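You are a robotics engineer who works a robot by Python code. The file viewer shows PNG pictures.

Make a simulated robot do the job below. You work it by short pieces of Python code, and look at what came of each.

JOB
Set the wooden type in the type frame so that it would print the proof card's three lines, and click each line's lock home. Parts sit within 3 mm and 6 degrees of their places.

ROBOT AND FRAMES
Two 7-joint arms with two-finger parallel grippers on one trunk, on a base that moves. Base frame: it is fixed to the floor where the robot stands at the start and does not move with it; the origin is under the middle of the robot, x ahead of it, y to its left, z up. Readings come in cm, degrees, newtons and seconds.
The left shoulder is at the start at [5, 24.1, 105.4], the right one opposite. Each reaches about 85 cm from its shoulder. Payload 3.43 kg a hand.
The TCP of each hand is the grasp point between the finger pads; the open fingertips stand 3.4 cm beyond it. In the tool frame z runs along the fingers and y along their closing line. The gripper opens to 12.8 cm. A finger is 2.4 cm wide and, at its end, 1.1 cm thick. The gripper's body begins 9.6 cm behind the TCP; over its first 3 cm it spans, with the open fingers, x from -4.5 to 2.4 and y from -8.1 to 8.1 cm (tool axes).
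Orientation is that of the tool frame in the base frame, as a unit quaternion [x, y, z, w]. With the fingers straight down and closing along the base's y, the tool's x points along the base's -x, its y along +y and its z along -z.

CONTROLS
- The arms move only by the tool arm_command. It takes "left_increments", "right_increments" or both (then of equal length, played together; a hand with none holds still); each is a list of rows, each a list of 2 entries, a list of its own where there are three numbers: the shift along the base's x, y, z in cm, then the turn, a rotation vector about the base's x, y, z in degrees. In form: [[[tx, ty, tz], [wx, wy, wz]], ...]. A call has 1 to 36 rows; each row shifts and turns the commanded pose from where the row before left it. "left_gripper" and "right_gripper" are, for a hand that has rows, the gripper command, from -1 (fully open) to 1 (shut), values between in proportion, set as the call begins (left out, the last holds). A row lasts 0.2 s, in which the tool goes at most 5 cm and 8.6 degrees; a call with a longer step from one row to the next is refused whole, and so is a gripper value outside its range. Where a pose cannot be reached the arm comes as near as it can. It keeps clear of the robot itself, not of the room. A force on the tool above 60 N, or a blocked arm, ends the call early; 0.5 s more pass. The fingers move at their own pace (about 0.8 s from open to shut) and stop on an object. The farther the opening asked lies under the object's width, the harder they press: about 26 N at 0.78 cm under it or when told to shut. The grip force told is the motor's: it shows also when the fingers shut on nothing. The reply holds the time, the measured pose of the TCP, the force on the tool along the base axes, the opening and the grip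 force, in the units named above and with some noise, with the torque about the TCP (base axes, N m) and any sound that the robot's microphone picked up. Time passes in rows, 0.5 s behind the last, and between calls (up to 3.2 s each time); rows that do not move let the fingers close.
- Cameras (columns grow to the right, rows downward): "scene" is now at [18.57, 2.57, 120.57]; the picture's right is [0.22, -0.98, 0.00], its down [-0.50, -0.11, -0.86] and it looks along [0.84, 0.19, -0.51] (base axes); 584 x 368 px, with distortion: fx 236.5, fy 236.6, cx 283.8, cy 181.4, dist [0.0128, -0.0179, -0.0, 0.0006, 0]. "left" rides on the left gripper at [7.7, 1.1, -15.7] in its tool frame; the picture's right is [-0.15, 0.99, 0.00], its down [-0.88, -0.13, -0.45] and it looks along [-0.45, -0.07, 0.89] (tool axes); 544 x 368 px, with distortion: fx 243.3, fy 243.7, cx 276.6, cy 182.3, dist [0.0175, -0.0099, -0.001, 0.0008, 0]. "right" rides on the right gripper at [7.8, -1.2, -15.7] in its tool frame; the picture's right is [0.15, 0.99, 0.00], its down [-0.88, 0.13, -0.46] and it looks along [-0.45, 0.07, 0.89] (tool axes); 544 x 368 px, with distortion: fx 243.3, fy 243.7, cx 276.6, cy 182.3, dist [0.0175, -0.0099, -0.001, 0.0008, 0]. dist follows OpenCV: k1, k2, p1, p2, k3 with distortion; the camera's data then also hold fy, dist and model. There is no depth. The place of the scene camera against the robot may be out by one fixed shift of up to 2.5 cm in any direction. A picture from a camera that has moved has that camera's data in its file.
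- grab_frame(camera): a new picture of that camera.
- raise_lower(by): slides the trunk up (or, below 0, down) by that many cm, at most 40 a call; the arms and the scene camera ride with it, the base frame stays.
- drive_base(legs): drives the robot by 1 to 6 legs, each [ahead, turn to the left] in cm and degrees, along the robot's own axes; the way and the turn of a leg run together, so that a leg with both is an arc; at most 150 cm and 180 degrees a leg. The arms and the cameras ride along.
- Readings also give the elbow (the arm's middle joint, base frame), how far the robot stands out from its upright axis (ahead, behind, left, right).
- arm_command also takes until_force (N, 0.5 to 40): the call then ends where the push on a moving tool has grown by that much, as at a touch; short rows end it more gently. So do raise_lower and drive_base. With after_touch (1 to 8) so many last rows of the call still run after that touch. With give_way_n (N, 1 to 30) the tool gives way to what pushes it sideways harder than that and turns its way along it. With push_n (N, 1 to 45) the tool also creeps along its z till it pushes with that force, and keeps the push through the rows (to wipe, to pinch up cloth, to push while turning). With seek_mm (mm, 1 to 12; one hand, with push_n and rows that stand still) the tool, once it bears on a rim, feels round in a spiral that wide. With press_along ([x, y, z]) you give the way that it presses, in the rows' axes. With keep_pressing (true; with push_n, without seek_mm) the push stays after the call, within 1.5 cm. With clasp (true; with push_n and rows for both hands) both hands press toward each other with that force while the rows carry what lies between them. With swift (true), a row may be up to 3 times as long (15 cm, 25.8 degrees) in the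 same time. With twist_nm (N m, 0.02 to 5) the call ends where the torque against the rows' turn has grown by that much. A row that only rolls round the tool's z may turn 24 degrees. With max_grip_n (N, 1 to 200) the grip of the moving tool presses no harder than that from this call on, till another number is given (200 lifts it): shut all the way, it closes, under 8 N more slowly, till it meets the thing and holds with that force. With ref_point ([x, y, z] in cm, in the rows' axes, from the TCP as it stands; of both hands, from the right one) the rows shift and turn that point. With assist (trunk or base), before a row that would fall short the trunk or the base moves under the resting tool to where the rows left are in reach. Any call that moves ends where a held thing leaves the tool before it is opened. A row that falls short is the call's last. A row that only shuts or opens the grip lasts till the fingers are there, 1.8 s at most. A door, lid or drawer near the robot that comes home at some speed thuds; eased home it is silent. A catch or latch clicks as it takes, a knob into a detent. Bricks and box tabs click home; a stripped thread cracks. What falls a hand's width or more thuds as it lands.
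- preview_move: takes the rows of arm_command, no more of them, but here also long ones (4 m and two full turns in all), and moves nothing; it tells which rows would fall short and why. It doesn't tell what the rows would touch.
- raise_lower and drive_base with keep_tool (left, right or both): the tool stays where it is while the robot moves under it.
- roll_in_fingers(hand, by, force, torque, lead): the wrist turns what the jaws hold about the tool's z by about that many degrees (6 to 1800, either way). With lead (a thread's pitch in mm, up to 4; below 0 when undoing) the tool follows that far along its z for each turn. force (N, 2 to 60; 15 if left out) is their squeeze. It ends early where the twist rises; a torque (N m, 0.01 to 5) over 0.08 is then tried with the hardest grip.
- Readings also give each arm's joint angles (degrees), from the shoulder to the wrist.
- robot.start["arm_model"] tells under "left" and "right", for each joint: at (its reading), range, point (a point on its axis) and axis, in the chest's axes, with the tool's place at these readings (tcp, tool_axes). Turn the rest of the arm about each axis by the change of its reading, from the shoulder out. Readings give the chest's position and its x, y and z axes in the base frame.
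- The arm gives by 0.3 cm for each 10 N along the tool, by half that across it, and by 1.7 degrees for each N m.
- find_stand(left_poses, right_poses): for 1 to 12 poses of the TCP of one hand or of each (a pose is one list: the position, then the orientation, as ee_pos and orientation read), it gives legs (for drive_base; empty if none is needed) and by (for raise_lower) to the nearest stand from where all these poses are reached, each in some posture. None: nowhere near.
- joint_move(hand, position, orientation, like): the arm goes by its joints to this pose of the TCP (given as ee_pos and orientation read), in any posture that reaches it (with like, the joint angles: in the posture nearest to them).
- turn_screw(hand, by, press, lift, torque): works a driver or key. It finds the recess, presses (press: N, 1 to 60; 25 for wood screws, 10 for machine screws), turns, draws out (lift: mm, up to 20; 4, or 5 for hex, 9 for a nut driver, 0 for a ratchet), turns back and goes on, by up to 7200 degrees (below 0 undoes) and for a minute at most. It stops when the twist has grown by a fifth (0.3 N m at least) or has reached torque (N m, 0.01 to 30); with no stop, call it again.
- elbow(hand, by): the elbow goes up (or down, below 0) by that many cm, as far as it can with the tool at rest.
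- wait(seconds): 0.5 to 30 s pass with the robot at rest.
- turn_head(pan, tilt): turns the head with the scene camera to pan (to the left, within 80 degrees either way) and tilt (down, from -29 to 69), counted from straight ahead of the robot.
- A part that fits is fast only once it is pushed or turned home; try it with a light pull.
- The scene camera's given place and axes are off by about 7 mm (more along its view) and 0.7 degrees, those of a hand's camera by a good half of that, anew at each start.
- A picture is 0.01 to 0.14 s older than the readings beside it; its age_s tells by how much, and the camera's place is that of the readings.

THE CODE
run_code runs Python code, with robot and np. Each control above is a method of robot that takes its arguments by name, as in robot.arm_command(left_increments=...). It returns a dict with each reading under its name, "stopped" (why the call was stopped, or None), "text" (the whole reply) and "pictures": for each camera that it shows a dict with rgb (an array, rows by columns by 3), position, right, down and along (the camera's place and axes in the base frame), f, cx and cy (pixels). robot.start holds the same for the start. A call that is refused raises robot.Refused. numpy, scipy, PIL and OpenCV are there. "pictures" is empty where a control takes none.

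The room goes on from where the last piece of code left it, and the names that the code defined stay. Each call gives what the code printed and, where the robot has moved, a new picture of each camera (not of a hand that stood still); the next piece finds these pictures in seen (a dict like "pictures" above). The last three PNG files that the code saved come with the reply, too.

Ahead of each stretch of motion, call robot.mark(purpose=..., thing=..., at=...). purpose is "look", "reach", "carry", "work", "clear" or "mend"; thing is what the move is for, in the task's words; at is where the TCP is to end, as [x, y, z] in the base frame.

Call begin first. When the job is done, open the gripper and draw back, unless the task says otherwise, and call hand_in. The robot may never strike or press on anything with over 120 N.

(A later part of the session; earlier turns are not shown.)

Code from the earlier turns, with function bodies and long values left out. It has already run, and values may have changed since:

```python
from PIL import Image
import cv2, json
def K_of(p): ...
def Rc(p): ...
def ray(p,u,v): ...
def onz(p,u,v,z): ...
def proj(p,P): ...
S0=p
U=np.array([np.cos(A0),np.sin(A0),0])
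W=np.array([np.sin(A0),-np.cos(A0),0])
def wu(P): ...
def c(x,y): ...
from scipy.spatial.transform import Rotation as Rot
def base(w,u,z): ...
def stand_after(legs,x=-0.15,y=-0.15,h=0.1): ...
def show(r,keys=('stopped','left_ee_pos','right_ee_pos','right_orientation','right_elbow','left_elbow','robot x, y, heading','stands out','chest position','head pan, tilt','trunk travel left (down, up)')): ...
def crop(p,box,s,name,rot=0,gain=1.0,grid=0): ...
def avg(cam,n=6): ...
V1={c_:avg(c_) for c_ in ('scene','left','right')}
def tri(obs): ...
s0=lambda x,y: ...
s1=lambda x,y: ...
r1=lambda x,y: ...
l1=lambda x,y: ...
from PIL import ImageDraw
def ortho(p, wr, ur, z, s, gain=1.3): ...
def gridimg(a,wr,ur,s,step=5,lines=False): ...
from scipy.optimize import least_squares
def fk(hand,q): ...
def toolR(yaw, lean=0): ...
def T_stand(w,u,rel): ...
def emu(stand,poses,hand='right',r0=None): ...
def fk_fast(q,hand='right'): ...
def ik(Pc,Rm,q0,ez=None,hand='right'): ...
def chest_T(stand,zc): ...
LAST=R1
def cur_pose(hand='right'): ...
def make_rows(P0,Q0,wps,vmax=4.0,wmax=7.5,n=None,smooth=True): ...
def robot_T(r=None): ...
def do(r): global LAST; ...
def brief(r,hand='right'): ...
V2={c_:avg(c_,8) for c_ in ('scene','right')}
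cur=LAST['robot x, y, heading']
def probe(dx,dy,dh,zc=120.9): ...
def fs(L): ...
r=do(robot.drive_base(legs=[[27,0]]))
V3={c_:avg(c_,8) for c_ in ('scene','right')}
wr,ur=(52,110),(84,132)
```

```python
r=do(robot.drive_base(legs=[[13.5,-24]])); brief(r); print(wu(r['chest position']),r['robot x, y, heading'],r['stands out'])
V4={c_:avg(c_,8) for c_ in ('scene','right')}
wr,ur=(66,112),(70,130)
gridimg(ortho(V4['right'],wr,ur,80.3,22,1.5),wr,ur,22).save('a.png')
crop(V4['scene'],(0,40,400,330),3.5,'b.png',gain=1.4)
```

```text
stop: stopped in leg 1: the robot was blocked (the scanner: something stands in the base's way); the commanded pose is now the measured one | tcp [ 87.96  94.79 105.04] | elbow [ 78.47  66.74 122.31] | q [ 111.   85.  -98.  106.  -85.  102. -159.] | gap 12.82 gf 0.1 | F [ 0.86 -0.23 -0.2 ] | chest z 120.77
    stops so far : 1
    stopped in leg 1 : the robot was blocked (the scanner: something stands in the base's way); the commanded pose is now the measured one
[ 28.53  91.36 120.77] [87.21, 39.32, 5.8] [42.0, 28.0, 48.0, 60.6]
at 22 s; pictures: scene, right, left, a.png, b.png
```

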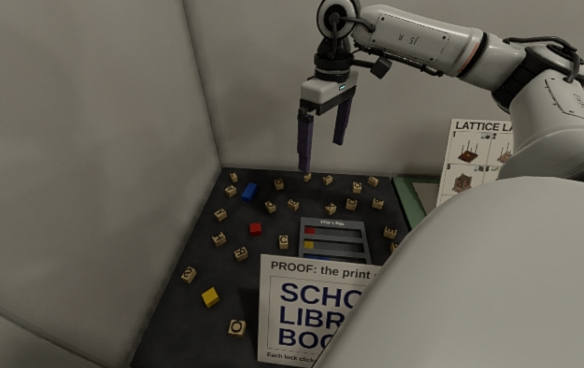

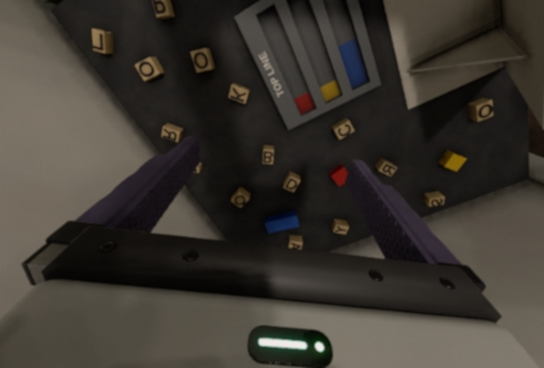

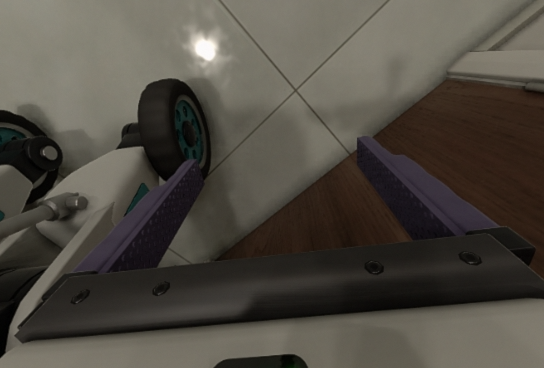

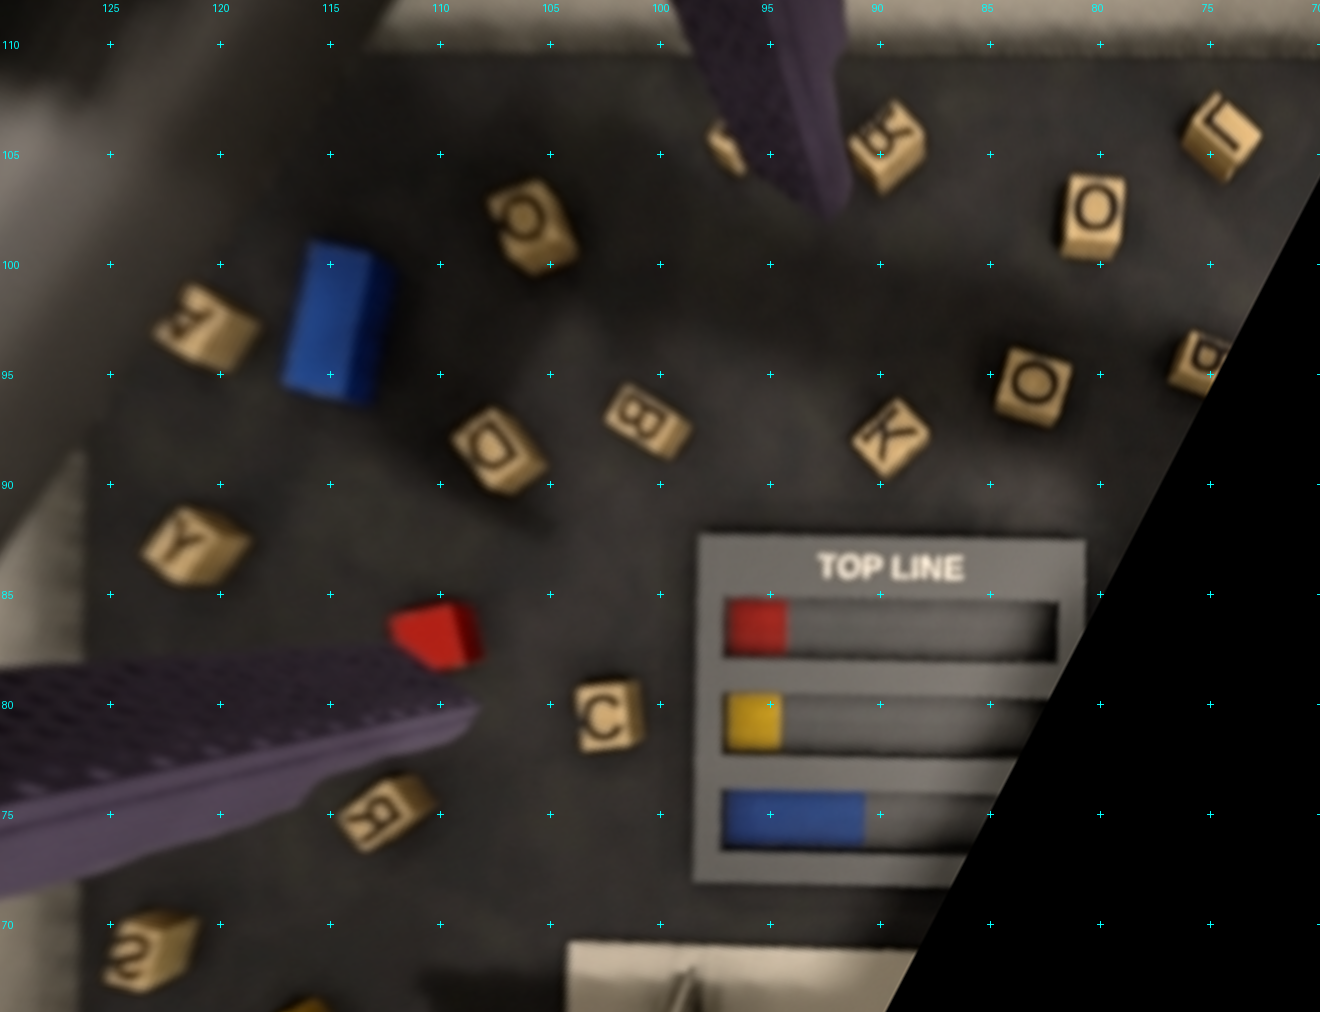

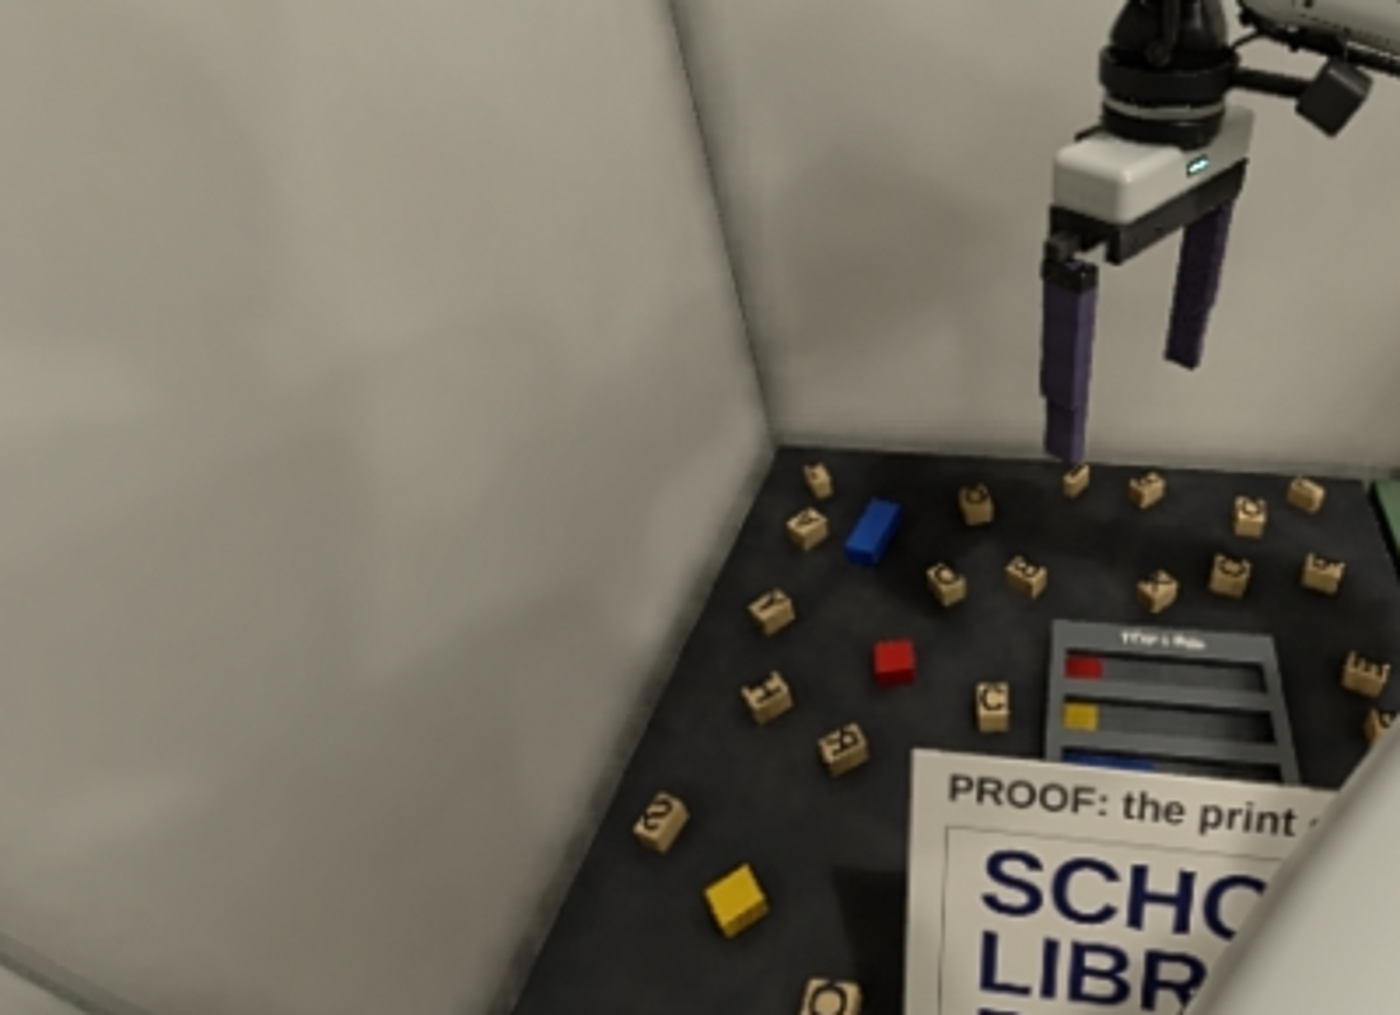

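```python
def tool_T(r,hand='right'):
    T=np.eye(4); T[:3,:3]=Rot.from_quat(r[hand+'_orientation']).as_matrix(); T[:3,3]=r[hand+'_ee_pos']; return T
p=V4['right']; Tt=tool_T(LAST)
Tcam=np.eye(4); Tcam[:3,:3]=Rc(p); Tcam[:3,3]=p['position']
M0=np.linalg.inv(Tt)@Tcam; print(np.round(M0,4))
f=robot.grab_frame(camera='right'); print(f.keys()); 
np.set_printoptions(precision=4); print({k:v for k,v in (f['pictures']['right'] if 'pictures' in f else f).items() if k!='rgb'}); np.set_printoptions(precision=2)
def overlay(p,box,s,polys,name,gain=1.5):
    a=np.clip(p['rgb'].astype(float)*gain,0,255).astype(np.uint8)
    im=Image.fromarray(a).crop(box); im=im.resize((int(im.width*s),int(im.height*s)),Image.BICUBIC); d=ImageDraw.Draw(im)
    for uv in polys:
        q=[((u+.5-box[0])*s,(v+.5-box[1])*s) for u,v in uv]; d.line(q+q[:1],fill=(0,255,0),width=1)
    im.save(name)
polys=[]
for sg in (1,-1):
    for pts in ([(1.2,6.4,3.4),(-1.2,6.4,3.4),(-1.2,6.4,-6),(1.2,6.4,-6)],[(1.2,6.4,3.4),(1.2,7.5,3.4),(1.2,7.5,0),(1.2,6.4,0)]):
        P=np.array(pts)*[1,sg,1]; polys.append(proj(p,P@Tt[:3,:3].T+Tt[:3,3]))
overlay(p,(120,110,440,260),4.5,polys,'a.png',2)
print([x for x in __import__('subprocess').run('fc-list',shell=True,capture_output=True,text=True).stdout.split('\n')][:10])
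```

```text
[[  0.14  -0.88  -0.45   7.72]
 [  0.99   0.13   0.06  -1.15]
 [  0.    -0.45   0.89 -15.68]
 [  0.     0.     0.     1.  ]]
dict_keys(['stopped', 'text', 'taken', 'pictures'])
{'position': array([121.68,  -5.02, 120.7 ]), 'right': array([-0.243 ,  0.9701, -0.0011]), 'down': array([0.8636, 0.2169, 0.4552]), 'along': array([ 0.4417,  0.1098, -0.8904]), 'f': 243.3, 'cx': 276.6, 'cy': 182.3, 'fy': 243.7, 'dist': array([ 0.0175, -0.0099, -0.001 ,  0.0008,  0.    ]), 'model': 'radial', 'age_s': 0.111}
['']
at 22 s; pictures: a.png
```

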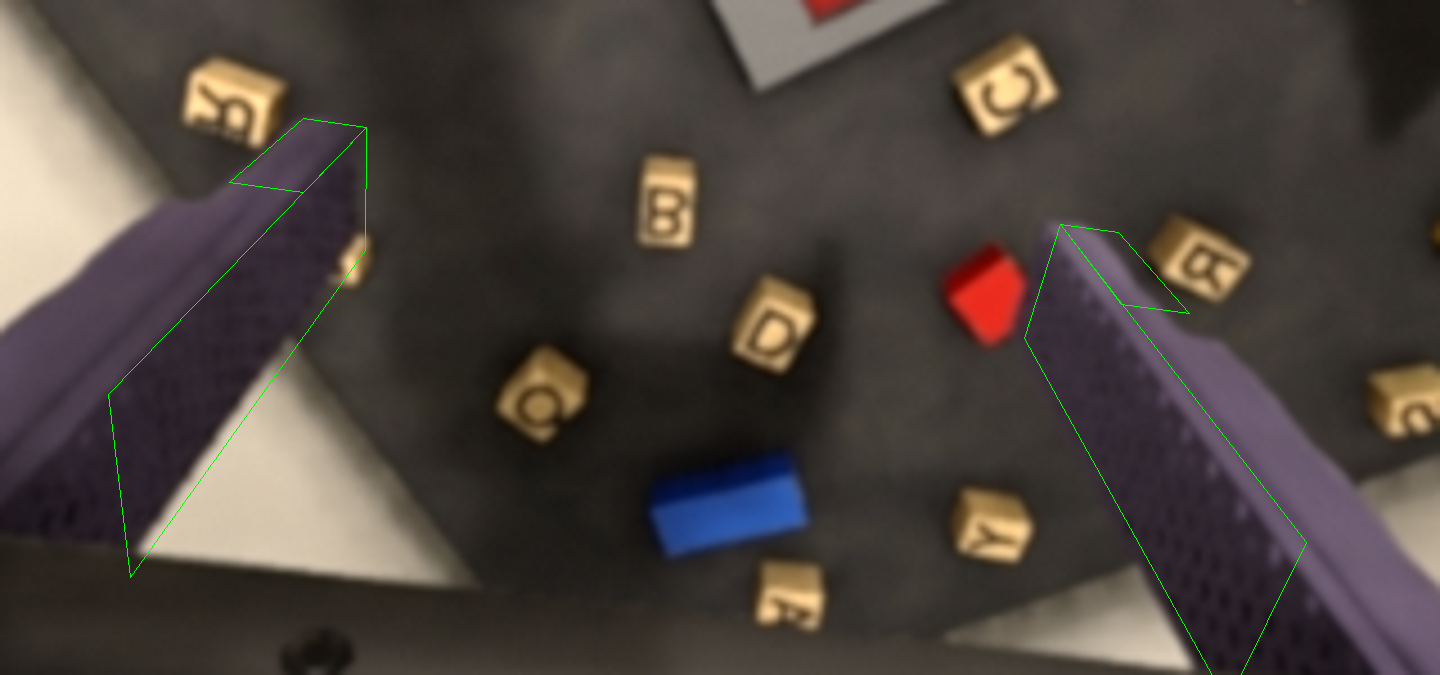

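```python
PC0=dict(S=(68.3,124.3),C=(79.3,102.9),H=(78.4,120.3),O1=(58,110.5),O2=(94.6,83.1),O3=(102.5,80.3),O4=(102,106.5),L1=(106,74.6),L2=(103,122.3),I=(106.4,96.8),B1=(79.7,73.2),B2=(92.9,101.2),R1=(74.7,113.3),R2=(105.7,89.8),A=(97.5,121.8),Y=(87.1,122),K=(92.1,89.7),D=(91.4,107.9),P=(95.7,75),E=(84.5,74),red=(82.7,110.8),yellow=(63.2,117.6),blue=(97.5,115.3))
def sheet(items,name,cols=6,half=3,s=36,z=80.4):
    n=int(2*half*s); rows_=(len(items)+cols-1)//cols; im=Image.new('RGB',(cols*n,rows_*n)); d=ImageDraw.Draw(im)
    for i,(lab,p,(w,u)) in enumerate(items):
        a=ortho(p,(w-half,w+half),(u-half,u+half),z,s,1.0).astype(float); a=np.clip(a*230/max(60,np.percentile(a[...,0],99)),0,255).astype(np.uint8)
        im.paste(Image.fromarray(a),((i%cols)*n,(i//cols)*n)); d.text(((i%cols)*n+3,(i//cols)*n+3),lab,fill=(0,255,255))
    im.save(name)
best=dict(S=V3,C=V3,H=V3,O1=V3,O2=V4,O3=V4,O4=V3,L1=V4,I=V3,B1=V2,B2=V3,R1=V3,R2=V3,A=V3,Y=V3,K=V4,D=V4,P=V2,E=V2,red=V3,yellow=V4)
items=[(k,best[k]['right'],PC0[k]) for k in best]+[('L2',V4['scene'],PC0['L2']),('L2',V3['scene'],PC0['L2']),('H',V4['scene'],PC0['H'])]
sheet(items,'a.png')
```

```text
at 22 s; pictures: a.png
```

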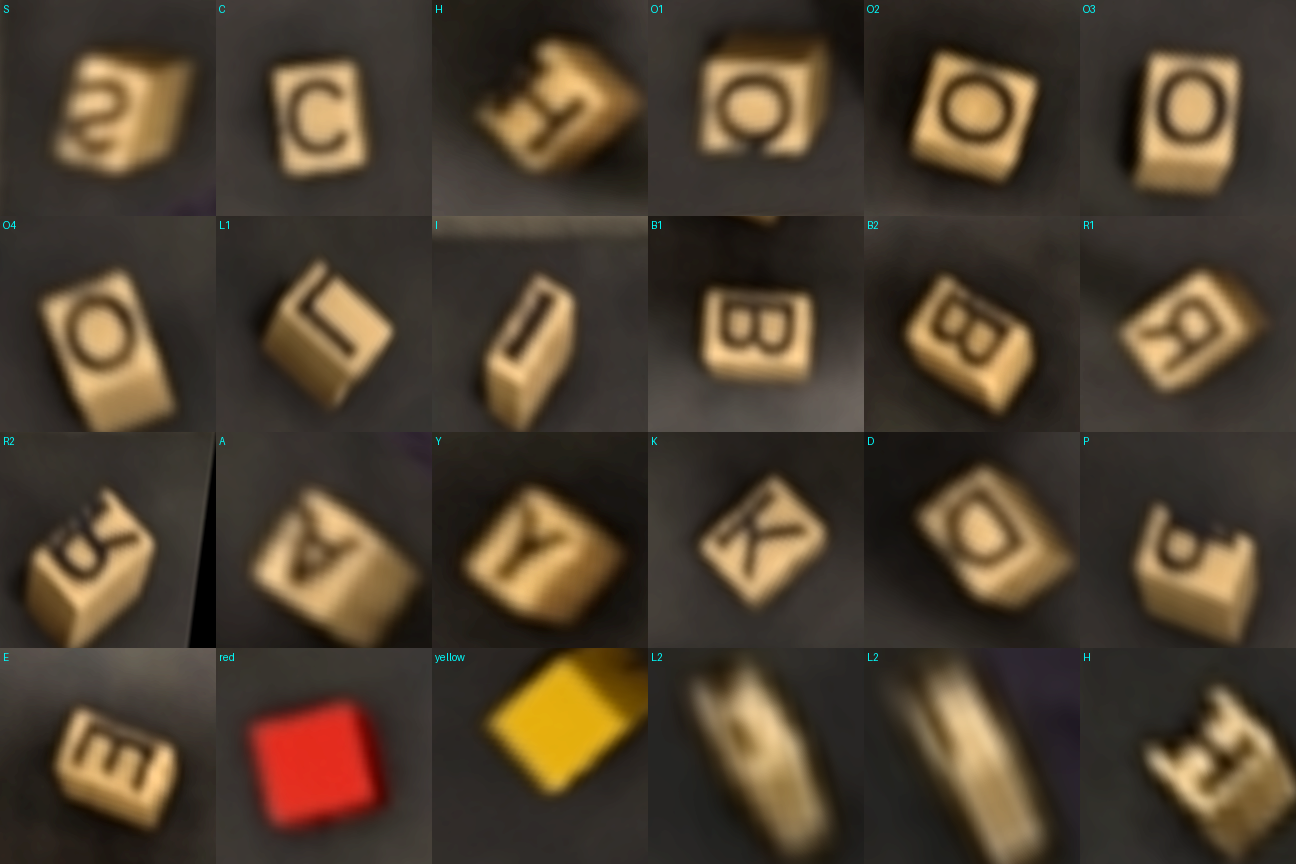

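```python
from scipy.spatial import ConvexHull
from scipy import ndimage as ndi
B3=np.array([W,U,[0,0,1.]]).T   # table coords (w,u,z) -> base
KR=K_of(V4['right']); DR=np.array(V4['right']['dist'])
MN=M0.copy()
def camT(p):
    T=np.eye(4); T[:3,:3]=Rc(p); T[:3,3]=p['position']; return T
def se3(x):
    T=np.eye(4); T[:3,:3]=Rot.from_rotvec(np.radians(x[3:6])).as_matrix(); T[:3,3]=x[:3]; return T
def vcam(v,mount,dv=np.zeros(6)):
    T=camT(v)@se3(mount); R_=B3.T@T[:3,:3]; t=B3.T@T[:3,3]
    return Rot.from_rotvec(np.radians(dv[3:])).as_matrix()@R_,t+dv[:3]
def pj(cam,P):
    X=(P-cam[1])@cam[0]; z=np.maximum(X[...,2],.5); x=X[...,0]/z; y=X[...,1]/z; r2=np.minimum(x*x+y*y,3); k1,k2,p1,p2,_=DR; f=1+k1*r2+k2*r2*r2
    return np.stack([(x*f+2*p1*x*y+p2*(r2+2*x*x))*KR[0,0]+KR[0,2],(y*f+p1*(r2+2*y*y)+2*p2*x*y)*KR[1,1]+KR[1,2]],-1)
SG=np.array([[a,b,c_] for a in (-.5,.5) for b in (-.5,.5) for c_ in (0,1)])
def boxpts(w,u,phi,wid,L,z0,z1,loc=SG):
    c_,s_=np.cos(np.radians(phi)),np.sin(np.radians(phi)); a=loc[:,0]*L; b=loc[:,1]*wid
    return np.stack([w+a*c_-b*s_,u+a*s_+b*c_,z0+loc[:,2]*(z1-z0)],-1)
camtool=(MN[:3,:3],MN[:3,3])
def gmask(gap):
    m=np.zeros((368,544),np.uint8)
    cv2.fillPoly(m,[np.array([(0,368),(0,275),(20,262),(45,232),(75,215),(300,240),(470,258),(500,295),(544,368)])],1)
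    for sg in (1,-1):
        P=np.array([(x,sg*(gap/2+y),z) for x in (-1.35,1.35) for (y,z) in ((-.25,3.5),(1.1,3.5),(1.9,-.5),(-.25,-9),(2.4,-9))])
        cv2.fillConvexPoly(m,cv2.convexHull(np.round(pj(camtool,P)).astype(np.int32)),1)
    return cv2.dilate(m,np.ones((5,5),np.uint8))
CARD=np.array([(52.5,75,78),(52.5,105.8,78),(64.5,75,98),(64.5,105.8,98),(68.5,75,78),(68.5,105.8,78)])
def vmask(v,cam,extra=()):
    m=gmask(v.get('gap',12.8)).copy()
    for P in (CARD,)+tuple(extra):
        X=(P-cam[1])@cam[0]
        if (X[:,2]>2).all(): cv2.fillConvexPoly(m,cv2.convexHull(np.round(pj(cam,P)).astype(np.int32)),1)
    m[:3]=1;m[-3:]=1;m[:,:3]=1;m[:,-3:]=1
    return m
def edge_search(F,m,uv,n,R=3.,thr=6,pol=-1):
    ts=np.arange(-R-2,R+2.01,.25); Q=uv[:,None,:]+ts[None,:,None]*n[:,None,:]
    prof=ndi.map_coordinates(F,[Q[...,1],Q[...,0]],order=3,mode='nearest',prefilter=False)
    g=np.gradient(prof,.25,axis=1); g=np.abs(g) if pol==0 else g*pol
    ok=(np.abs(ts)<=R); sc=np.where(ok,g*np.exp(-.5*(ts/(1.2*R))**2),-1); k=sc.argmax(1); i=np.arange(len(k))
    for _ in range(4): k=np.clip(k+np.sign(np.maximum(g[i,np.minimum(k+1,len(ts)-1)]-g[i,k],0)-np.maximum(g[i,np.maximum(k-1,0)]-g[i,k],0)).astype(int),1,len(ts)-2)
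    a,b,c_=g[i,k-1],g[i,k],g[i,k+1]; off=np.clip(.5*(a-c_)/np.minimum(a-2*b+c_,-1e-6),-1,1)*.25
    t=ts[k]+off; q=uv+t[:,None]*n
    ins=(uv[:,0]>0)&(uv[:,0]<543)&(uv[:,1]>0)&(uv[:,1]<367)
    mm=m[np.clip(np.round(uv[:,1]).astype(int),0,367),np.clip(np.round(uv[:,0]).astype(int),0,543)]
    good=ins&(mm==0)&(b>thr)&(np.abs(t)<R)
    return q,good,b
def feat(v,kind):
    a=v['rgb'].astype(float)
    if kind=='blue': return a[...,2]-0.7*a[...,0]
    if kind=='red': return a[...,0]-0.7*a[...,1]
    if kind=='grey': return a.mean(2)
    return a[...,0]*0.8+a[...,1]*0.3-0.35*a[...,2]
def box_obs(v,cam,m,prm,kind,R=3.,thr=5):
    uv8=pj(cam,boxpts(*prm)); 
    if uv8[:,0].max()<0 or uv8[:,0].min()>544 or uv8[:,1].max()<0 or uv8[:,1].min()>368 or ((boxpts(*prm)-cam[1])@cam[0])[:,2].min()<3: return None
    h=ConvexHull(uv8).vertices; cen=uv8.mean(0); loc=[];ns=[]
    for a,b in zip(h,np.roll(h,-1)):
        d=uv8[b]-uv8[a]; l=np.linalg.norm(d)
        if l<4.5: continue
        n=np.array([d[1],-d[0]])/l; n*=np.sign(n@(uv8[a]-cen))
        for t in np.linspace(2/l,1-2/l,max(1,int((l-3)/1.3))): loc.append(SG[a]*(1-t)+SG[b]*t); ns.append(n)
    if not loc: return None
    loc=np.array(loc); ns=np.array(ns); uv=pj(cam,boxpts(*prm,loc=loc))
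    key='F_'+kind
    if key not in v: v[key]=feat(v,kind)
    q,good,b=edge_search(v[key],m,uv,ns,R,thr)
    if good.sum()<0.4*len(good): return None
    return loc[good],ns[good],q[good]
PH=dict(S=(-16,2.1),C=(185,2.25),H=(-50,2.25),O1=(88,2.4),O2=(75,2.4),O3=(-4,2.4),O4=(20,2.4),L1=(-137,1.8),L2=(20,1.8),I=(-30,1.1),B1=(88,2.0),B2=(57,2.0),R1=(-53,2.1),R2=(135,2.1),A=(150,2.2),Y=(-45,2.1),K=(138,2.1),D=(35,2.2),P=(75,2.0),E=(70,2.0),red=(12,2.75),yellow=(45,2.75),blue=(78,6.6))
PCS={k:np.array([*PC0[k],*PH[k]],float) for k in PC0}
kindof=lambda k: k if k in('red','blue') else 'wood'
VIEWS=[V1['right'],V2['right'],V3['right'],V4['right']]
for v in VIEWS: v['gap']=12.8
G=dict(L=2.75,z0=77.8,z1=80.3,zl=79.9)
def prm_of(k,x,g): return (x[0],x[1],x[2],x[3],g['L'],g['z0'],g['zl'] if k in('red','blue','yellow') else g['z1'])
MOUNT=np.zeros(6)
# single-view fits as a first check
for vi,v in enumerate(VIEWS):
    cam=vcam(v,MOUNT); m=vmask(v,cam); out=[]
    for k,x in PCS.items():
        x=x.copy(); o=None
        for R_ in (4,3,2):
            o=box_obs(v,cam,m,prm_of(k,x,G),kindof(k),R_)
            if o is None: break
            f=lambda y:((pj(cam,boxpts(*prm_of(k,[*y,x[3]],G),loc=o[0]))-o[2])*o[1]).sum(1)
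            s_=least_squares(f,x[:3],loss='soft_l1',f_scale=.4); x[:3]=s_.x
        if o is not None: out.append(f'{k}:{x[0]:.2f},{x[1]:.2f},{x[2]:.0f} ({np.std(s_.fun):.2f},{np.mean(s_.fun):.2f})')
    print(vi,'; '.join(out))
```

```text
0 O1:57.62,110.26,87 (0.27,0.06); O2:94.45,83.00,73 (0.39,0.13); I:106.15,96.62,-33 (0.75,0.81); B1:79.65,73.06,90 (0.47,-0.03); B2:92.09,100.94,58 (0.59,0.13); R2:105.92,89.79,133 (0.36,0.09); K:91.90,89.53,130 (0.52,0.40); P:95.68,74.74,69 (0.24,-0.14); E:84.76,73.70,68 (0.22,-0.12)
1 C:79.19,102.83,184 (0.43,0.07); O2:94.48,83.03,75 (0.20,0.08); O3:102.47,80.29,-5 (0.24,0.15); L1:106.18,74.28,-140 (0.65,0.47); B1:79.71,73.18,87 (0.58,0.17); P:95.69,74.83,71 (0.25,0.01); E:84.58,73.86,68 (0.58,0.51)
2 S:67.93,124.70,-27 (0.55,0.53); C:79.06,103.19,187 (0.57,0.25); H:78.49,120.51,-48 (0.45,0.25); O4:101.89,106.74,21 (0.38,-0.15); I:106.49,97.07,-32 (0.24,0.02); B2:92.79,101.34,57 (0.40,0.25); R1:74.52,113.62,-55 (0.28,0.37); R2:105.71,90.12,135 (0.48,0.58); A:97.23,122.22,149 (0.30,-0.03); Y:86.87,122.61,-38 (0.37,0.33); K:92.46,89.43,130 (0.49,-0.05); red:82.63,111.55,9 (0.30,0.54)
3 S:68.33,124.16,-34 (0.74,0.48); C:79.26,103.42,185 (0.27,-0.12); O2:94.65,82.93,74 (0.29,-0.20); O3:102.61,80.10,-5 (0.29,0.28); O4:102.14,106.28,21 (0.14,-0.04); L1:106.22,74.22,-133 (0.99,0.47); B2:93.04,100.89,58 (0.19,-0.18); R1:74.93,113.17,-53 (0.36,0.22); R2:105.94,89.76,131 (0.33,0.19); Y:87.18,122.06,-32 (0.41,0.43); K:92.31,89.56,133 (0.27,0.19); D:91.63,107.89,37 (0.51,0.25); P:95.55,74.57,62 (0.67,0.26); red:82.90,110.90,12 (0.11,-0.07); yellow:63.76,117.56,40 (0.19,0.24); blue:97.68,115.47,78 (0.16,0.06)
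at 22 s; pictures: none, as the robot has not moved
```

```python
FR=dict(w=79.0,u=89.6,th=-1.0,GL=15.15,GW=2.8,pit=4.38,af=8.5,an=-7.2,bl=8.8,br=-8.8,zt=79.9,zf=78.7,p0=4.8,p1=4.9,p2=1.0)
def fr_xyz(F,a,b,z):
    c_,s_=np.cos(np.radians(F['th'])),np.sin(np.radians(F['th'])); a=np.asarray(a,float); b=np.asarray(b,float)
    return np.stack([F['w']+a*c_-b*s_,F['u']+a*s_+b*c_,z+0*a],-1)
def fr_edges(F):
    E=[]; zt=F['zt']  # (a0,b0,a1,b1,z,normal(a,b) from bright to dark,kind)
    E+=[(F['af'],F['br'],F['af'],F['bl'],zt,(1,0),'grey'),(F['an'],F['br'],F['an'],F['bl'],zt,(-1,0),'grey'),(F['an'],F['bl'],F['af'],F['bl'],zt,(0,1),'grey'),(F['an'],F['br'],F['af'],F['br'],zt,(0,-1),'grey')]
    for i,ac in enumerate((F['pit'],0,-F['pit'])):
        h=F['GW']/2; l=F['GL']/2; pe=F['p%d'%i]-.5
        E+=[(ac+h,-l,ac+h,pe,zt,(-1,0),'grey'),(ac-h,-l,ac-h,pe,zt,(1,0),'grey'),(ac-h,-l,ac+h,-l,zt,(0,1),'grey'),(ac-h,l,ac+h,l,zt,(0,-1),'grey' if i!=1 else 'skip')]
        E+=[(ac-h*.5,F['p%d'%i],ac+h*.5,F['p%d'%i],F['zf'],(0,-1),('red','wood','blue')[i])]
    return E
def fr_pts(F,ei,t):
    E=np.array([e[:5] for e in fr_edges(F)],float)[ei]
    return fr_xyz(F,E[:,0]+(E[:,2]-E[:,0])*t,E[:,1]+(E[:,3]-E[:,1])*t,E[:,4])
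def frame_obs(v,cam,m,F,R=3.,thr=3.5):
    EI=[];TT=[];NN=[];QQ=[]
    for i,e in enumerate(fr_edges(F)):
        if e[6]=='skip': continue
        ends=fr_pts(F,np.array([i,i]),np.array([0,1.]))
        if ((ends-cam[1])@cam[0])[:,2].min()<4: continue
        l=np.linalg.norm(np.diff(pj(cam,ends),axis=0))
        if l<4: continue
        t=np.linspace(min(.4,2.5/l),1-min(.4,2.5/l),int(np.clip(l/2.5,2,30))); ei=np.full(len(t),i); P=fr_pts(F,ei,t); uv=pj(cam,P)
        tg=pj(cam,fr_pts(F,ei,t+.01))-uv; n=np.stack([tg[:,1],-tg[:,0]],1); n/=np.linalg.norm(n,axis=1,keepdims=True)+1e-9
        dn=fr_xyz(F,e[5][0],e[5][1],0)-fr_xyz(F,0,0,0); n*=np.sign(((pj(cam,P+.05*dn)-uv)*n).sum(1))[:,None]
        key='F_'+e[6]
        if key not in v: v[key]=feat(v,e[6])
        q,good,b=edge_search(v[key],m,uv,n,R,thr)
        EI+=list(ei[good]);TT+=list(t[good]);NN+=list(n[good]);QQ+=list(q[good])
    if len(EI)<5: return None
    return np.array(EI),np.array(TT),np.array(NN),np.array(QQ)
for k,ph in dict(S=-27,Y=-36,K=132,P=70).items(): PCS[k][2]=ph
from scipy.sparse import lil_matrix
GK=['L','z0','z1','zl','bias']; G['bias']=0.; FK=list(FR)
for v in VIEWS: v['dv']=np.zeros(6); v['gone']=set(); v['sig']=np.array([.15,.15,.08,.1,.1,.1]); v['extra']=()
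def BA(views,iters=(4,3,2),verbose=True,fix_mount=False):
    global MOUNT
    names=[k for k in PCS]
    for R_ in iters:
        obs=[]
        for vi,v in enumerate(views):
            cam=vcam(v,MOUNT,v['dv']); m=vmask(v,cam,v['extra'])
            for ki,k in enumerate(names):
                if k in v['gone']: continue
                o=box_obs(v,cam,m,prm_of(k,PCS[k],G),kindof(k),R_)
                if o is not None: obs.append((vi,ki,o))
            o=frame_obs(v,cam,m,FR,R_)
            if o is not None: obs.append((vi,-1,o))
        x0=np.r_[MOUNT,[G[k] for k in GK],[FR[k] for k in FK],np.concatenate([PCS[k] for k in names]),np.concatenate([v['dv'] for v in views])]
        iG=6; iF=iG+len(GK); iP=iF+len(FK); iV=iP+4*len(names)
        xp=x0.copy(); xp[:6]=0; xp[iV:]=0; xp[iG+4]=0
        sig=np.r_[[.25,.25,.25,.3,.3,.3],[1,2,2,2,.3],np.full(len(FK),3.),np.tile([3,3,20,.5],len(names)),np.concatenate([v['sig'] for v in views])]
        if fix_mount: xp[:6]=MOUNT; sig[:6]=1e-3
        def res(x):
            g=dict(zip(GK,x[iG:iF])); F=dict(zip(FK,x[iF:iP])); cams=[vcam(v,x[:6],x[iV+6*i:iV+6*i+6]) for i,v in enumerate(views)]; out=[]
            for vi,ki,o in obs:
                if ki>=0: out.append(((pj(cams[vi],boxpts(*prm_of(names[ki],x[iP+4*ki:iP+4*ki+4],g),loc=o[0]))-o[2])*o[1]).sum(1)+g['bias'])
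                else: out.append(((pj(cams[vi],fr_pts(F,o[0],o[1]))-o[3])*o[2]).sum(1)+g['bias'])
            return np.concatenate(out)
        x=x0.copy()
        lens=[len(o[0]) for _,_,o in obs]; st=np.r_[0,np.cumsum(lens)]
        for it in range(3):
            r0=res(x); J=np.zeros((len(r0),len(x))); h=1e-4
            for j in range(iP): xx=x.copy(); xx[j]+=h; J[:,j]=(res(xx)-r0)/h
            for j in range(4):
                xx=x.copy(); xx[iP+j:iV:4]+=h; dr=(res(xx)-r0)/h
                for n_,(vi,ki,o) in enumerate(obs):
                    if ki>=0: J[st[n_]:st[n_+1],iP+4*ki+j]=dr[st[n_]:st[n_+1]]
            for j in range(6):
                xx=x.copy(); xx[iV+j::6]+=h; dr=(res(xx)-r0)/h
                for n_,(vi,ki,o) in enumerate(obs): J[st[n_]:st[n_+1],iV+6*vi+j]=dr[st[n_]:st[n_+1]]
            wt=1/(1+(r0/.35)**2)/(.6**2)
            Hh=J.T@(J*wt[:,None])+np.diag(1/sig**2); x=x-np.linalg.solve(Hh,J.T@(wt*r0)+(x-xp)/sig**2)
        MOUNT=x[:6].copy(); G.update(zip(GK,x[iG:iF])); FR.update(zip(FK,x[iF:iP]))
        for i,k in enumerate(names): PCS[k]=x[iP+4*i:iP+4*i+4].copy()
        for i,v in enumerate(views): v['dv']=x[iV+6*i:iV+6*i+6].copy()
    sd=np.sqrt(np.diag(np.linalg.inv(Hh))); r0=res(x)
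    if verbose:
        print('n',len(r0),'mad',np.median(np.abs(r0)),'mount',MOUNT,'+-',sd[:6])
        print({k:f'{G[k]:.2f}+-{sd[iG+i]:.2f}' for i,k in enumerate(GK)}); print({k:f'{FR[k]:.2f}+-{sd[iF+i]:.2f}' for i,k in enumerate(FK)})
        for v in views: print('  dv',v['dv'])
    return sd
import time; t0=time.time(); BA(VIEWS,(4,3,2,2)); print(time.time()-t0)
for k in PCS: print(k,PCS[k])
```

```text
n 2109 mad 0.11202807674393855 mount [ 0.08 -0.1  -0.05 -0.33  0.29  0.11] +- [0.22 0.22 0.24 0.11 0.14 0.19]
{'L': '2.70+-0.03', 'z0': '77.48+-0.31', 'z1': '79.62+-0.31', 'zl': '79.21+-0.31', 'bias': '0.58+-0.09'}
{'w': '78.49+-0.23', 'u': '90.05+-0.24', 'th': '-0.89+-0.21', 'GL': '15.79+-0.08', 'GW': '3.11+-0.03', 'pit': '4.51+-0.02', 'af': '8.76+-0.04', 'an': '-7.37+-0.04', 'bl': '8.95+-0.04', 'br': '-8.98+-0.04', 'zt': '79.23+-0.30', 'zf': '78.26+-0.32', 'p0': '5.05+-0.04', 'p1': '5.31+-0.04', 'p2': '1.21+-0.03'}
  dv [ 0.02  0.03  0.    0.02 -0.02 -0.01]
  dv [-0.02 -0.09 -0.02  0.02  0.03  0.03]
  dv [ 0.08 -0.05  0.02 -0.01 -0.06 -0.03]
  dv [-0.08  0.11 -0.01  0.05  0.07  0.02]
2.8504717350006104
S [ 67.67 125.29 -17.12   1.65]
C [ 78.91 103.37 186.82   1.92]
H [ 78.32 120.94 -48.59   2.01]
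O1 [ 57.5  110.93  85.03   2.13]
O2 [94.43 83.3  74.37  2.32]
O3 [102.43  80.46  -4.92   2.26]
O4 [102.03 106.97  20.72   2.39]
L1 [ 106.17   74.45 -132.53    1.49]
L2 [103.  122.3  20.    1.8]
I [106.65  97.17 -30.93   1.06]
B1 [79.48 73.3  87.19  1.8 ]
B2 [ 92.84 101.49  57.49   1.83]
R1 [ 74.35 113.97 -53.41   1.83]
R2 [105.77  90.16 131.67   1.87]
A [ 97.37 122.69 146.26   2.17]
Y [ 86.88 123.12 -37.78   1.83]
K [ 92.03  89.96 133.7    2.  ]
D [ 91.34 108.67  37.28   1.87]
P [95.45 75.01 71.07  1.78]
E [84.44 74.01 68.73  1.64]
red [ 82.5  111.7   13.17   2.71]
yellow [ 62.99 118.58  40.42   2.79]
blue [ 97.55 116.36  78.21   6.59]
at 22 s; pictures: none, as the robot has not moved
```

```python
def feat(v,kind):
    a=(np.clip(v['rgb'].astype(float),0,255)/255)**2.2*255*2.5
    if kind=='blue': return 2*(a[...,2]-0.8*a[...,0])
    if kind=='red': return 1.5*(a[...,0]-0.8*a[...,1])
    if kind=='grey': return a.mean(2)*1.5
    return a[...,0]*0.8+a[...,1]*0.3-0.35*a[...,2]
for v in VIEWS:
    for k in [k for k in v if k.startswith('F_')]: del v[k]
_bo=box_obs
def box_obs(v,cam,m,prm,kind,R=3.,thr=3): return _bo(v,cam,m,prm,kind,R,thr)
BA(VIEWS,(3,2,2,2))
for k in PCS: print(k,PCS[k])
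def draw_model(v,box,s,name,gain=1.5,extra=()):
    cam=vcam(v,MOUNT,v.get('dv',np.zeros(6))); polys=[]
    for k in PCS:
        if k in v.get('gone',()): continue
        P=boxpts(*prm_of(k,PCS[k],G))
        if ((P-cam[1])@cam[0])[:,2].min()<3: continue
        uv=pj(cam,P); polys+=[uv[ConvexHull(uv).vertices],uv[[1,3,7,5]]]
    for i in range(len(fr_edges(FR))):
        P=fr_pts(FR,np.full(5,i),np.linspace(0,1,5))
        if ((P-cam[1])@cam[0])[:,2].min()>3: uv=pj(cam,P); polys.append(np.r_[uv,uv[::-1]])
    overlay(v,box,s,polys+list(extra),name,gain)
draw_model(VIEWS[3],(80,0,400,260),4.4,'a.png'); draw_model(VIEWS[1],(30,50,330,250),4.6,'b.png',2)
```

```text
n 1982 mad 0.10134833252713649 mount [ 0.08 -0.1  -0.05 -0.26  0.33  0.13] +- [0.22 0.22 0.24 0.12 0.14 0.19]
{'L': '2.69+-0.03', 'z0': '77.28+-0.32', 'z1': '79.47+-0.31', 'zl': '77.33+-0.32', 'bias': '0.24+-0.10'}
{'w': '78.44+-0.24', 'u': '89.98+-0.24', 'th': '-0.87+-0.21', 'GL': '15.81+-0.08', 'GW': '3.09+-0.04', 'pit': '4.52+-0.02', 'af': '8.76+-0.04', 'an': '-7.36+-0.04', 'bl': '8.95+-0.05', 'br': '-8.96+-0.05', 'zt': '79.20+-0.30', 'zf': '78.13+-0.32', 'p0': '5.02+-0.04', 'p1': '5.32+-0.04', 'p2': '1.20+-0.04'}
  dv [ 0.04  0.03  0.01  0.02  0.   -0.02]
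  dv [-0.04 -0.1  -0.01  0.01  0.04 -0.03]
  dv [ 0.08 -0.04  0.03 -0.02 -0.05  0.01]
  dv [-0.08  0.11 -0.03  0.03  0.03  0.05]
S [ 67.57 125.33 -17.88   1.56]
C [ 78.86 103.36 186.85   1.9 ]
H [ 78.25 120.92 -44.74   0.88]
O1 [ 57.53 110.95  86.59   2.12]
O2 [94.46 83.24 74.43  2.26]
O3 [102.49  80.39  -5.18   2.25]
O4 [102.08 106.99  20.93   2.35]
L1 [ 106.23   74.37 -132.03    1.44]
L2 [103.  122.3  20.    1.8]
I [106.73  97.16 -30.45   1.04]
B1 [79.52 73.21 86.79  1.67]
B2 [ 92.82 101.51  57.72   1.95]
R1 [ 74.29 114.   -52.65   1.78]
R2 [105.84  90.12 131.87   1.84]
A [ 97.4  122.76 145.91   2.08]
Y [ 86.86 123.18 -37.12   1.73]
K [ 92.06  89.96 133.48   1.91]
D [ 91.32 108.71  36.97   1.78]
P [95.52 74.94 71.53  1.77]
E [84.53 73.93 68.8   1.52]
red [ 82.67 112.23  12.97   2.87]
yellow [ 62.44 119.27  40.84   4.32]
blue [ 98.03 117.6   78.14   6.91]
at 22 s; pictures: a.png, b.png
```

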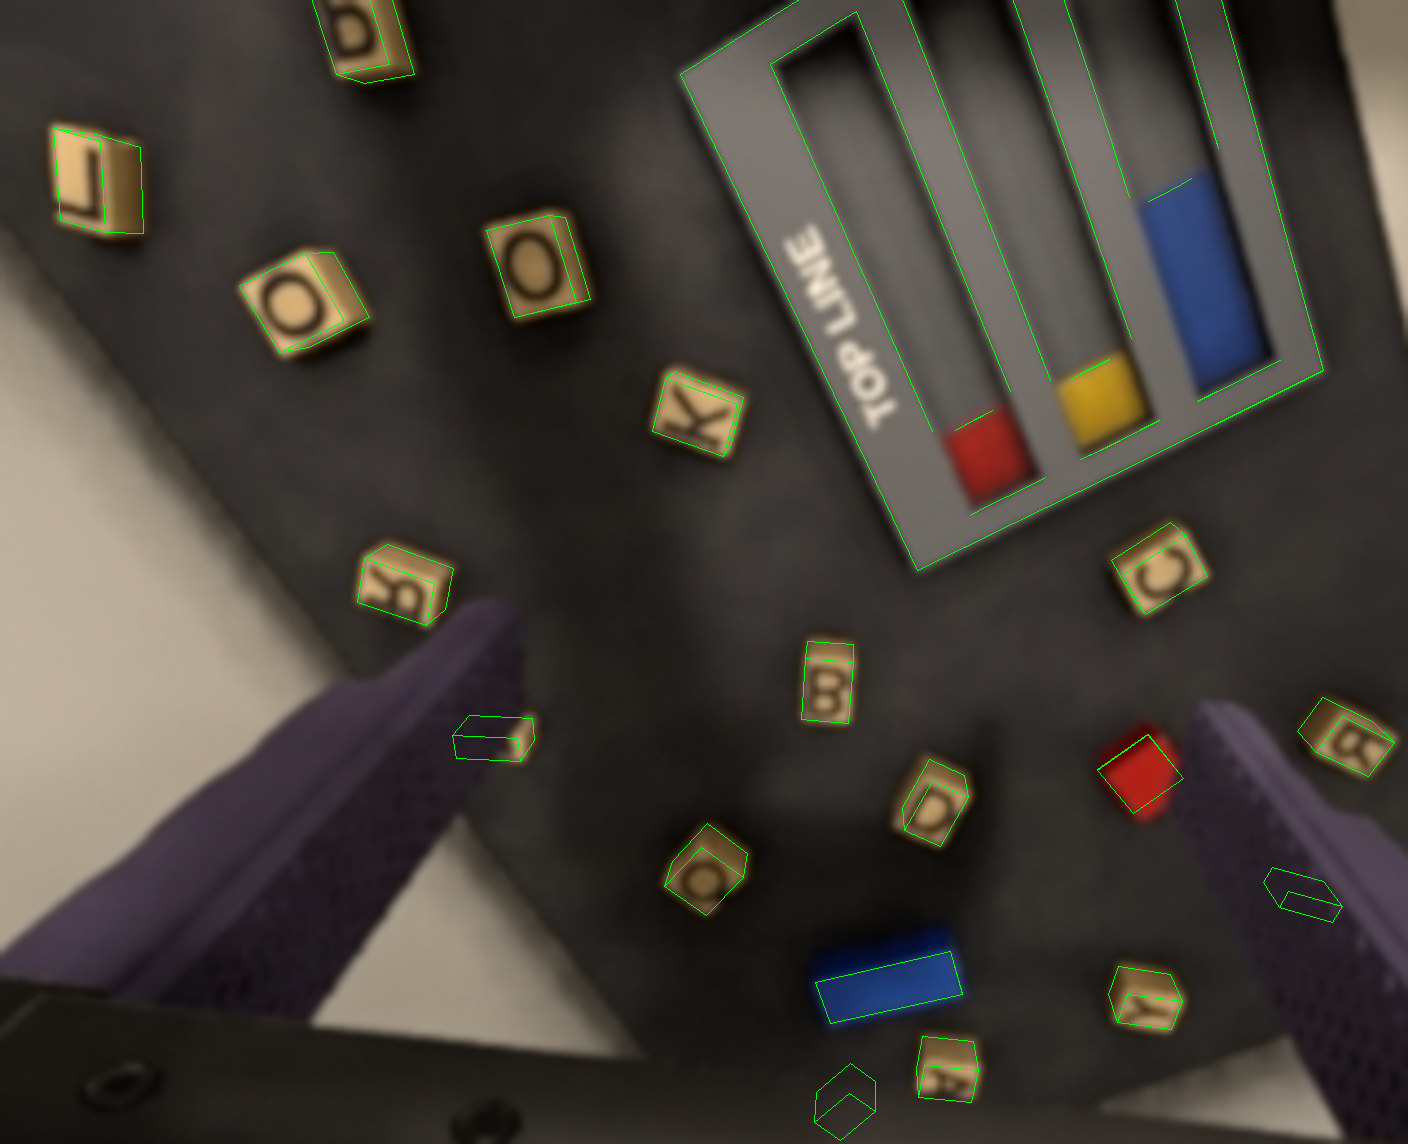

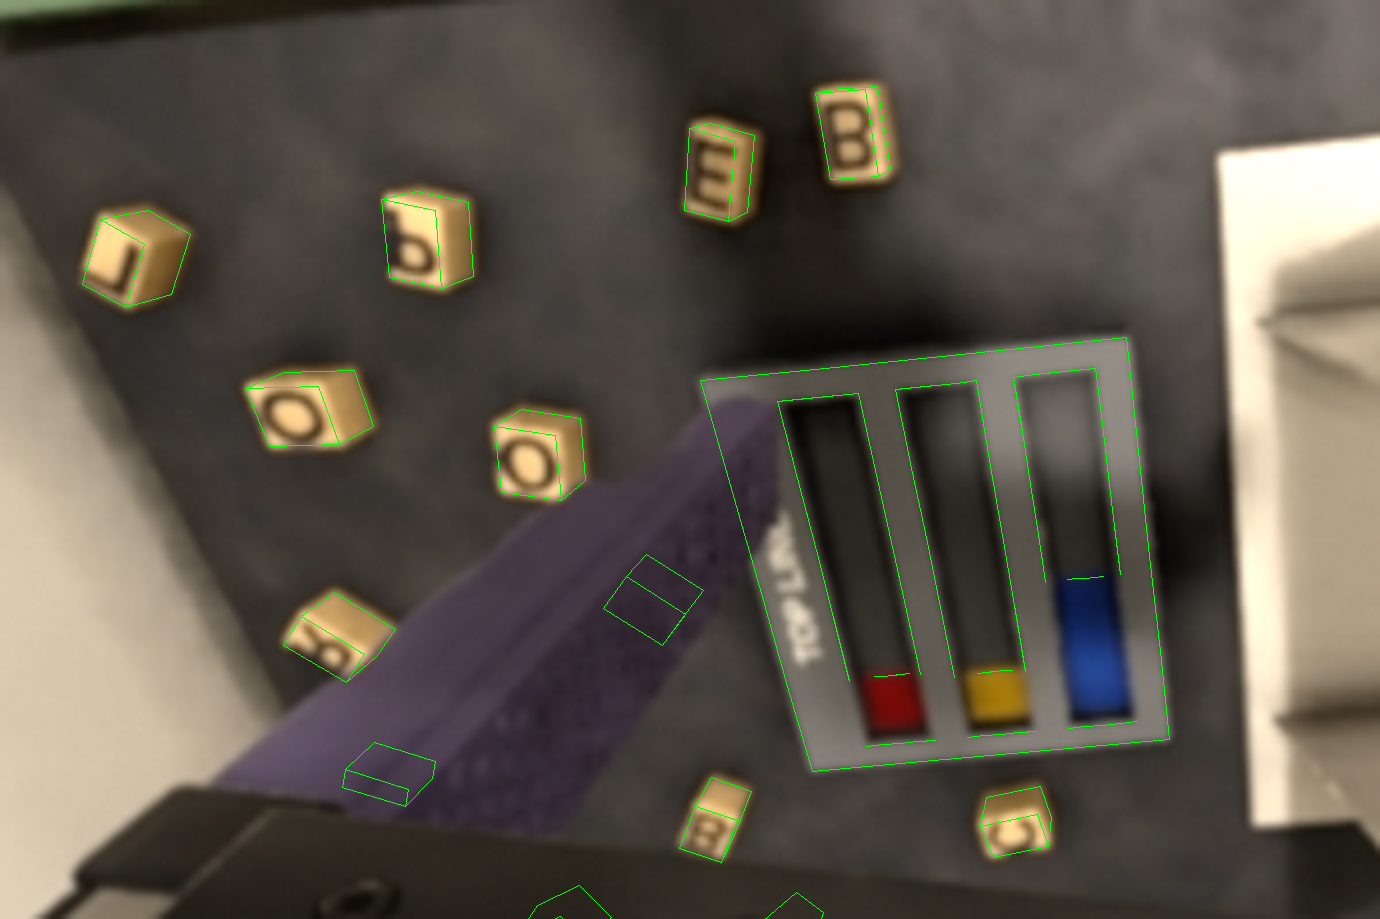

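```python
def feat(v,kind):
    a=v['rgb'].astype(float)
    if kind=='blue': return a[...,2]-0.7*a[...,0]
    if kind=='red': return a[...,0]-0.7*a[...,1]
    if kind=='grey': return (np.clip(a.mean(2),0,255)/255)**1.5*255*1.8
    return a[...,0]*0.8+a[...,1]*0.3-0.35*a[...,2]
for v in VIEWS:
    for k in [k for k in v if k.startswith('F_')]: del v[k]
PCS['H']=np.array([78.32,120.94,-48.6,2.0]); PCS['red']=np.array([82.5,111.7,13.2,2.71]); PCS['yellow']=np.array([63,118.6,40.4,2.7]); PCS['blue']=np.array([97.55,116.36,78.2,6.6]); G['zl']=79.2
box_obs=_bo
BA(VIEWS,(3,2,2))
# scene camera: correct pose by blob centroids
def blobs(p):
    a=p['rgb'].astype(float); m=(a[...,0]-a[...,2]>28)&(a[...,0]>60)&(a[...,1]>0.6*a[...,0])&(a[...,2]>0.25*a[...,0])
    n,lab=cv2.connectedComponents(cv2.morphologyEx(m.astype(np.uint8),cv2.MORPH_CLOSE,np.ones((3,3),np.uint8))); C=[]
    for i in range(1,n):
        yx=np.argwhere(lab==i)
        if 8<len(yx)<400:
            hull=cv2.convexHull(yx[:,::-1].astype(np.int32)); M=cv2.moments(hull)
            if M['m00']>0: C.append((M['m10']/M['m00'],M['m01']/M['m00']))
    return np.array(C)
def adj(p,x):
    T=camT(p)@se3(x); q=dict(p); q['position']=T[:3,3]; q['right'],q['down'],q['along']=T[:3,:3].T; return q
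SV=[S0,V1['scene'],V2['scene'],V3['scene'],V4['scene']]
names=[k for k in PCS if k not in('red','blue','yellow','L2')]
P3=np.array([base(PCS[k][0],PCS[k][1],(G['z0']+G['z1'])/2) for k in names]); BL=[blobs(p) for p in SV]
xs=np.zeros(6)
for thr in (6,3,2):
    pairs=[]
    for p,C in zip(SV,BL):
        uv=proj(adj(p,xs),P3); d=np.linalg.norm(uv[:,None]-C[None],axis=2); j=d.argmin(1); ok=d.min(1)<thr; pairs.append((P3[ok],C[j[ok]]))
    f=lambda x:np.r_[np.concatenate([(proj(adj(p,x),a)-b).ravel() for p,(a,b) in zip(SV,pairs) if len(a)]),x[:3]/3,x[3:]/2]
    s_=least_squares(f,xs,loss='soft_l1',f_scale=.6); xs=s_.x; print(xs,[len(a) for a,b in pairs],np.median(np.abs(s_.fun)))
SVc=[adj(p,xs) for p in SV]
for n,i in zip('abc',(0,2,4)):
    p=SVc[i]; polys=[proj(p,[base(w,u,z) for z in (77.5,90,100,110,120,110,100,90)]) for (w,u) in [(112,131)]]
    polys.append(proj(p,[base(w,u,77.5) for w,u in [(50,68),(50,129),(110.5,129),(110.5,68)]]))
    polys.append(proj(p,[base(w,u,97.7) for w,u in [(63.5,75.3),(63.5,105.5)]]))
    c0=proj(p,base(100,115,85))[0]; box=(int(c0[0]-110),max(0,int(c0[1]-110)),int(c0[0]+130),int(c0[1]+110)); print(box)
    overlay(p,box,5,polys,n+'.png',1.6)
```

```text
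n 2132 mad 0.10009498965010866 mount [ 0.07 -0.1  -0.05 -0.34  0.28  0.11] +- [0.22 0.22 0.24 0.11 0.14 0.19]
{'L': '2.73+-0.03', 'z0': '77.49+-0.31', 'z1': '79.65+-0.30', 'zl': '79.25+-0.31', 'bias': '0.48+-0.09'}
{'w': '78.50+-0.23', 'u': '90.03+-0.24', 'th': '-0.88+-0.21', 'GL': '15.80+-0.08', 'GW': '3.11+-0.03', 'pit': '4.51+-0.02', 'af': '8.74+-0.04', 'an': '-7.35+-0.04', 'bl': '8.93+-0.04', 'br': '-8.95+-0.04', 'zt': '79.27+-0.30', 'zf': '78.25+-0.32', 'p0': '5.05+-0.04', 'p1': '5.30+-0.04', 'p2': '1.20+-0.03'}
  dv [ 0.01  0.02  0.    0.02 -0.03 -0.01]
  dv [-0.02 -0.08 -0.02  0.01  0.03  0.03]
  dv [ 0.09 -0.05  0.03 -0.02 -0.06 -0.04]
  dv [-0.08  0.1  -0.01  0.06  0.07  0.03]
[-1.54  1.66 -0.51  0.88  0.52  0.92] [13, 16, 14, 13, 16] 0.33504548504699017
[-1.5   1.64 -0.58  0.85  0.48  0.91] [8, 16, 14, 14, 18] 0.32394589543959285
[-1.47  1.6  -0.6   0.82  0.46  0.91] [8, 16, 14, 13, 18] 0.32761974218975354
(227, 5, 467, 225)
(148, 19, 388, 239)
(143, 62, 383, 282)
at 22 s; pictures: a.png, b.png, c.png
```

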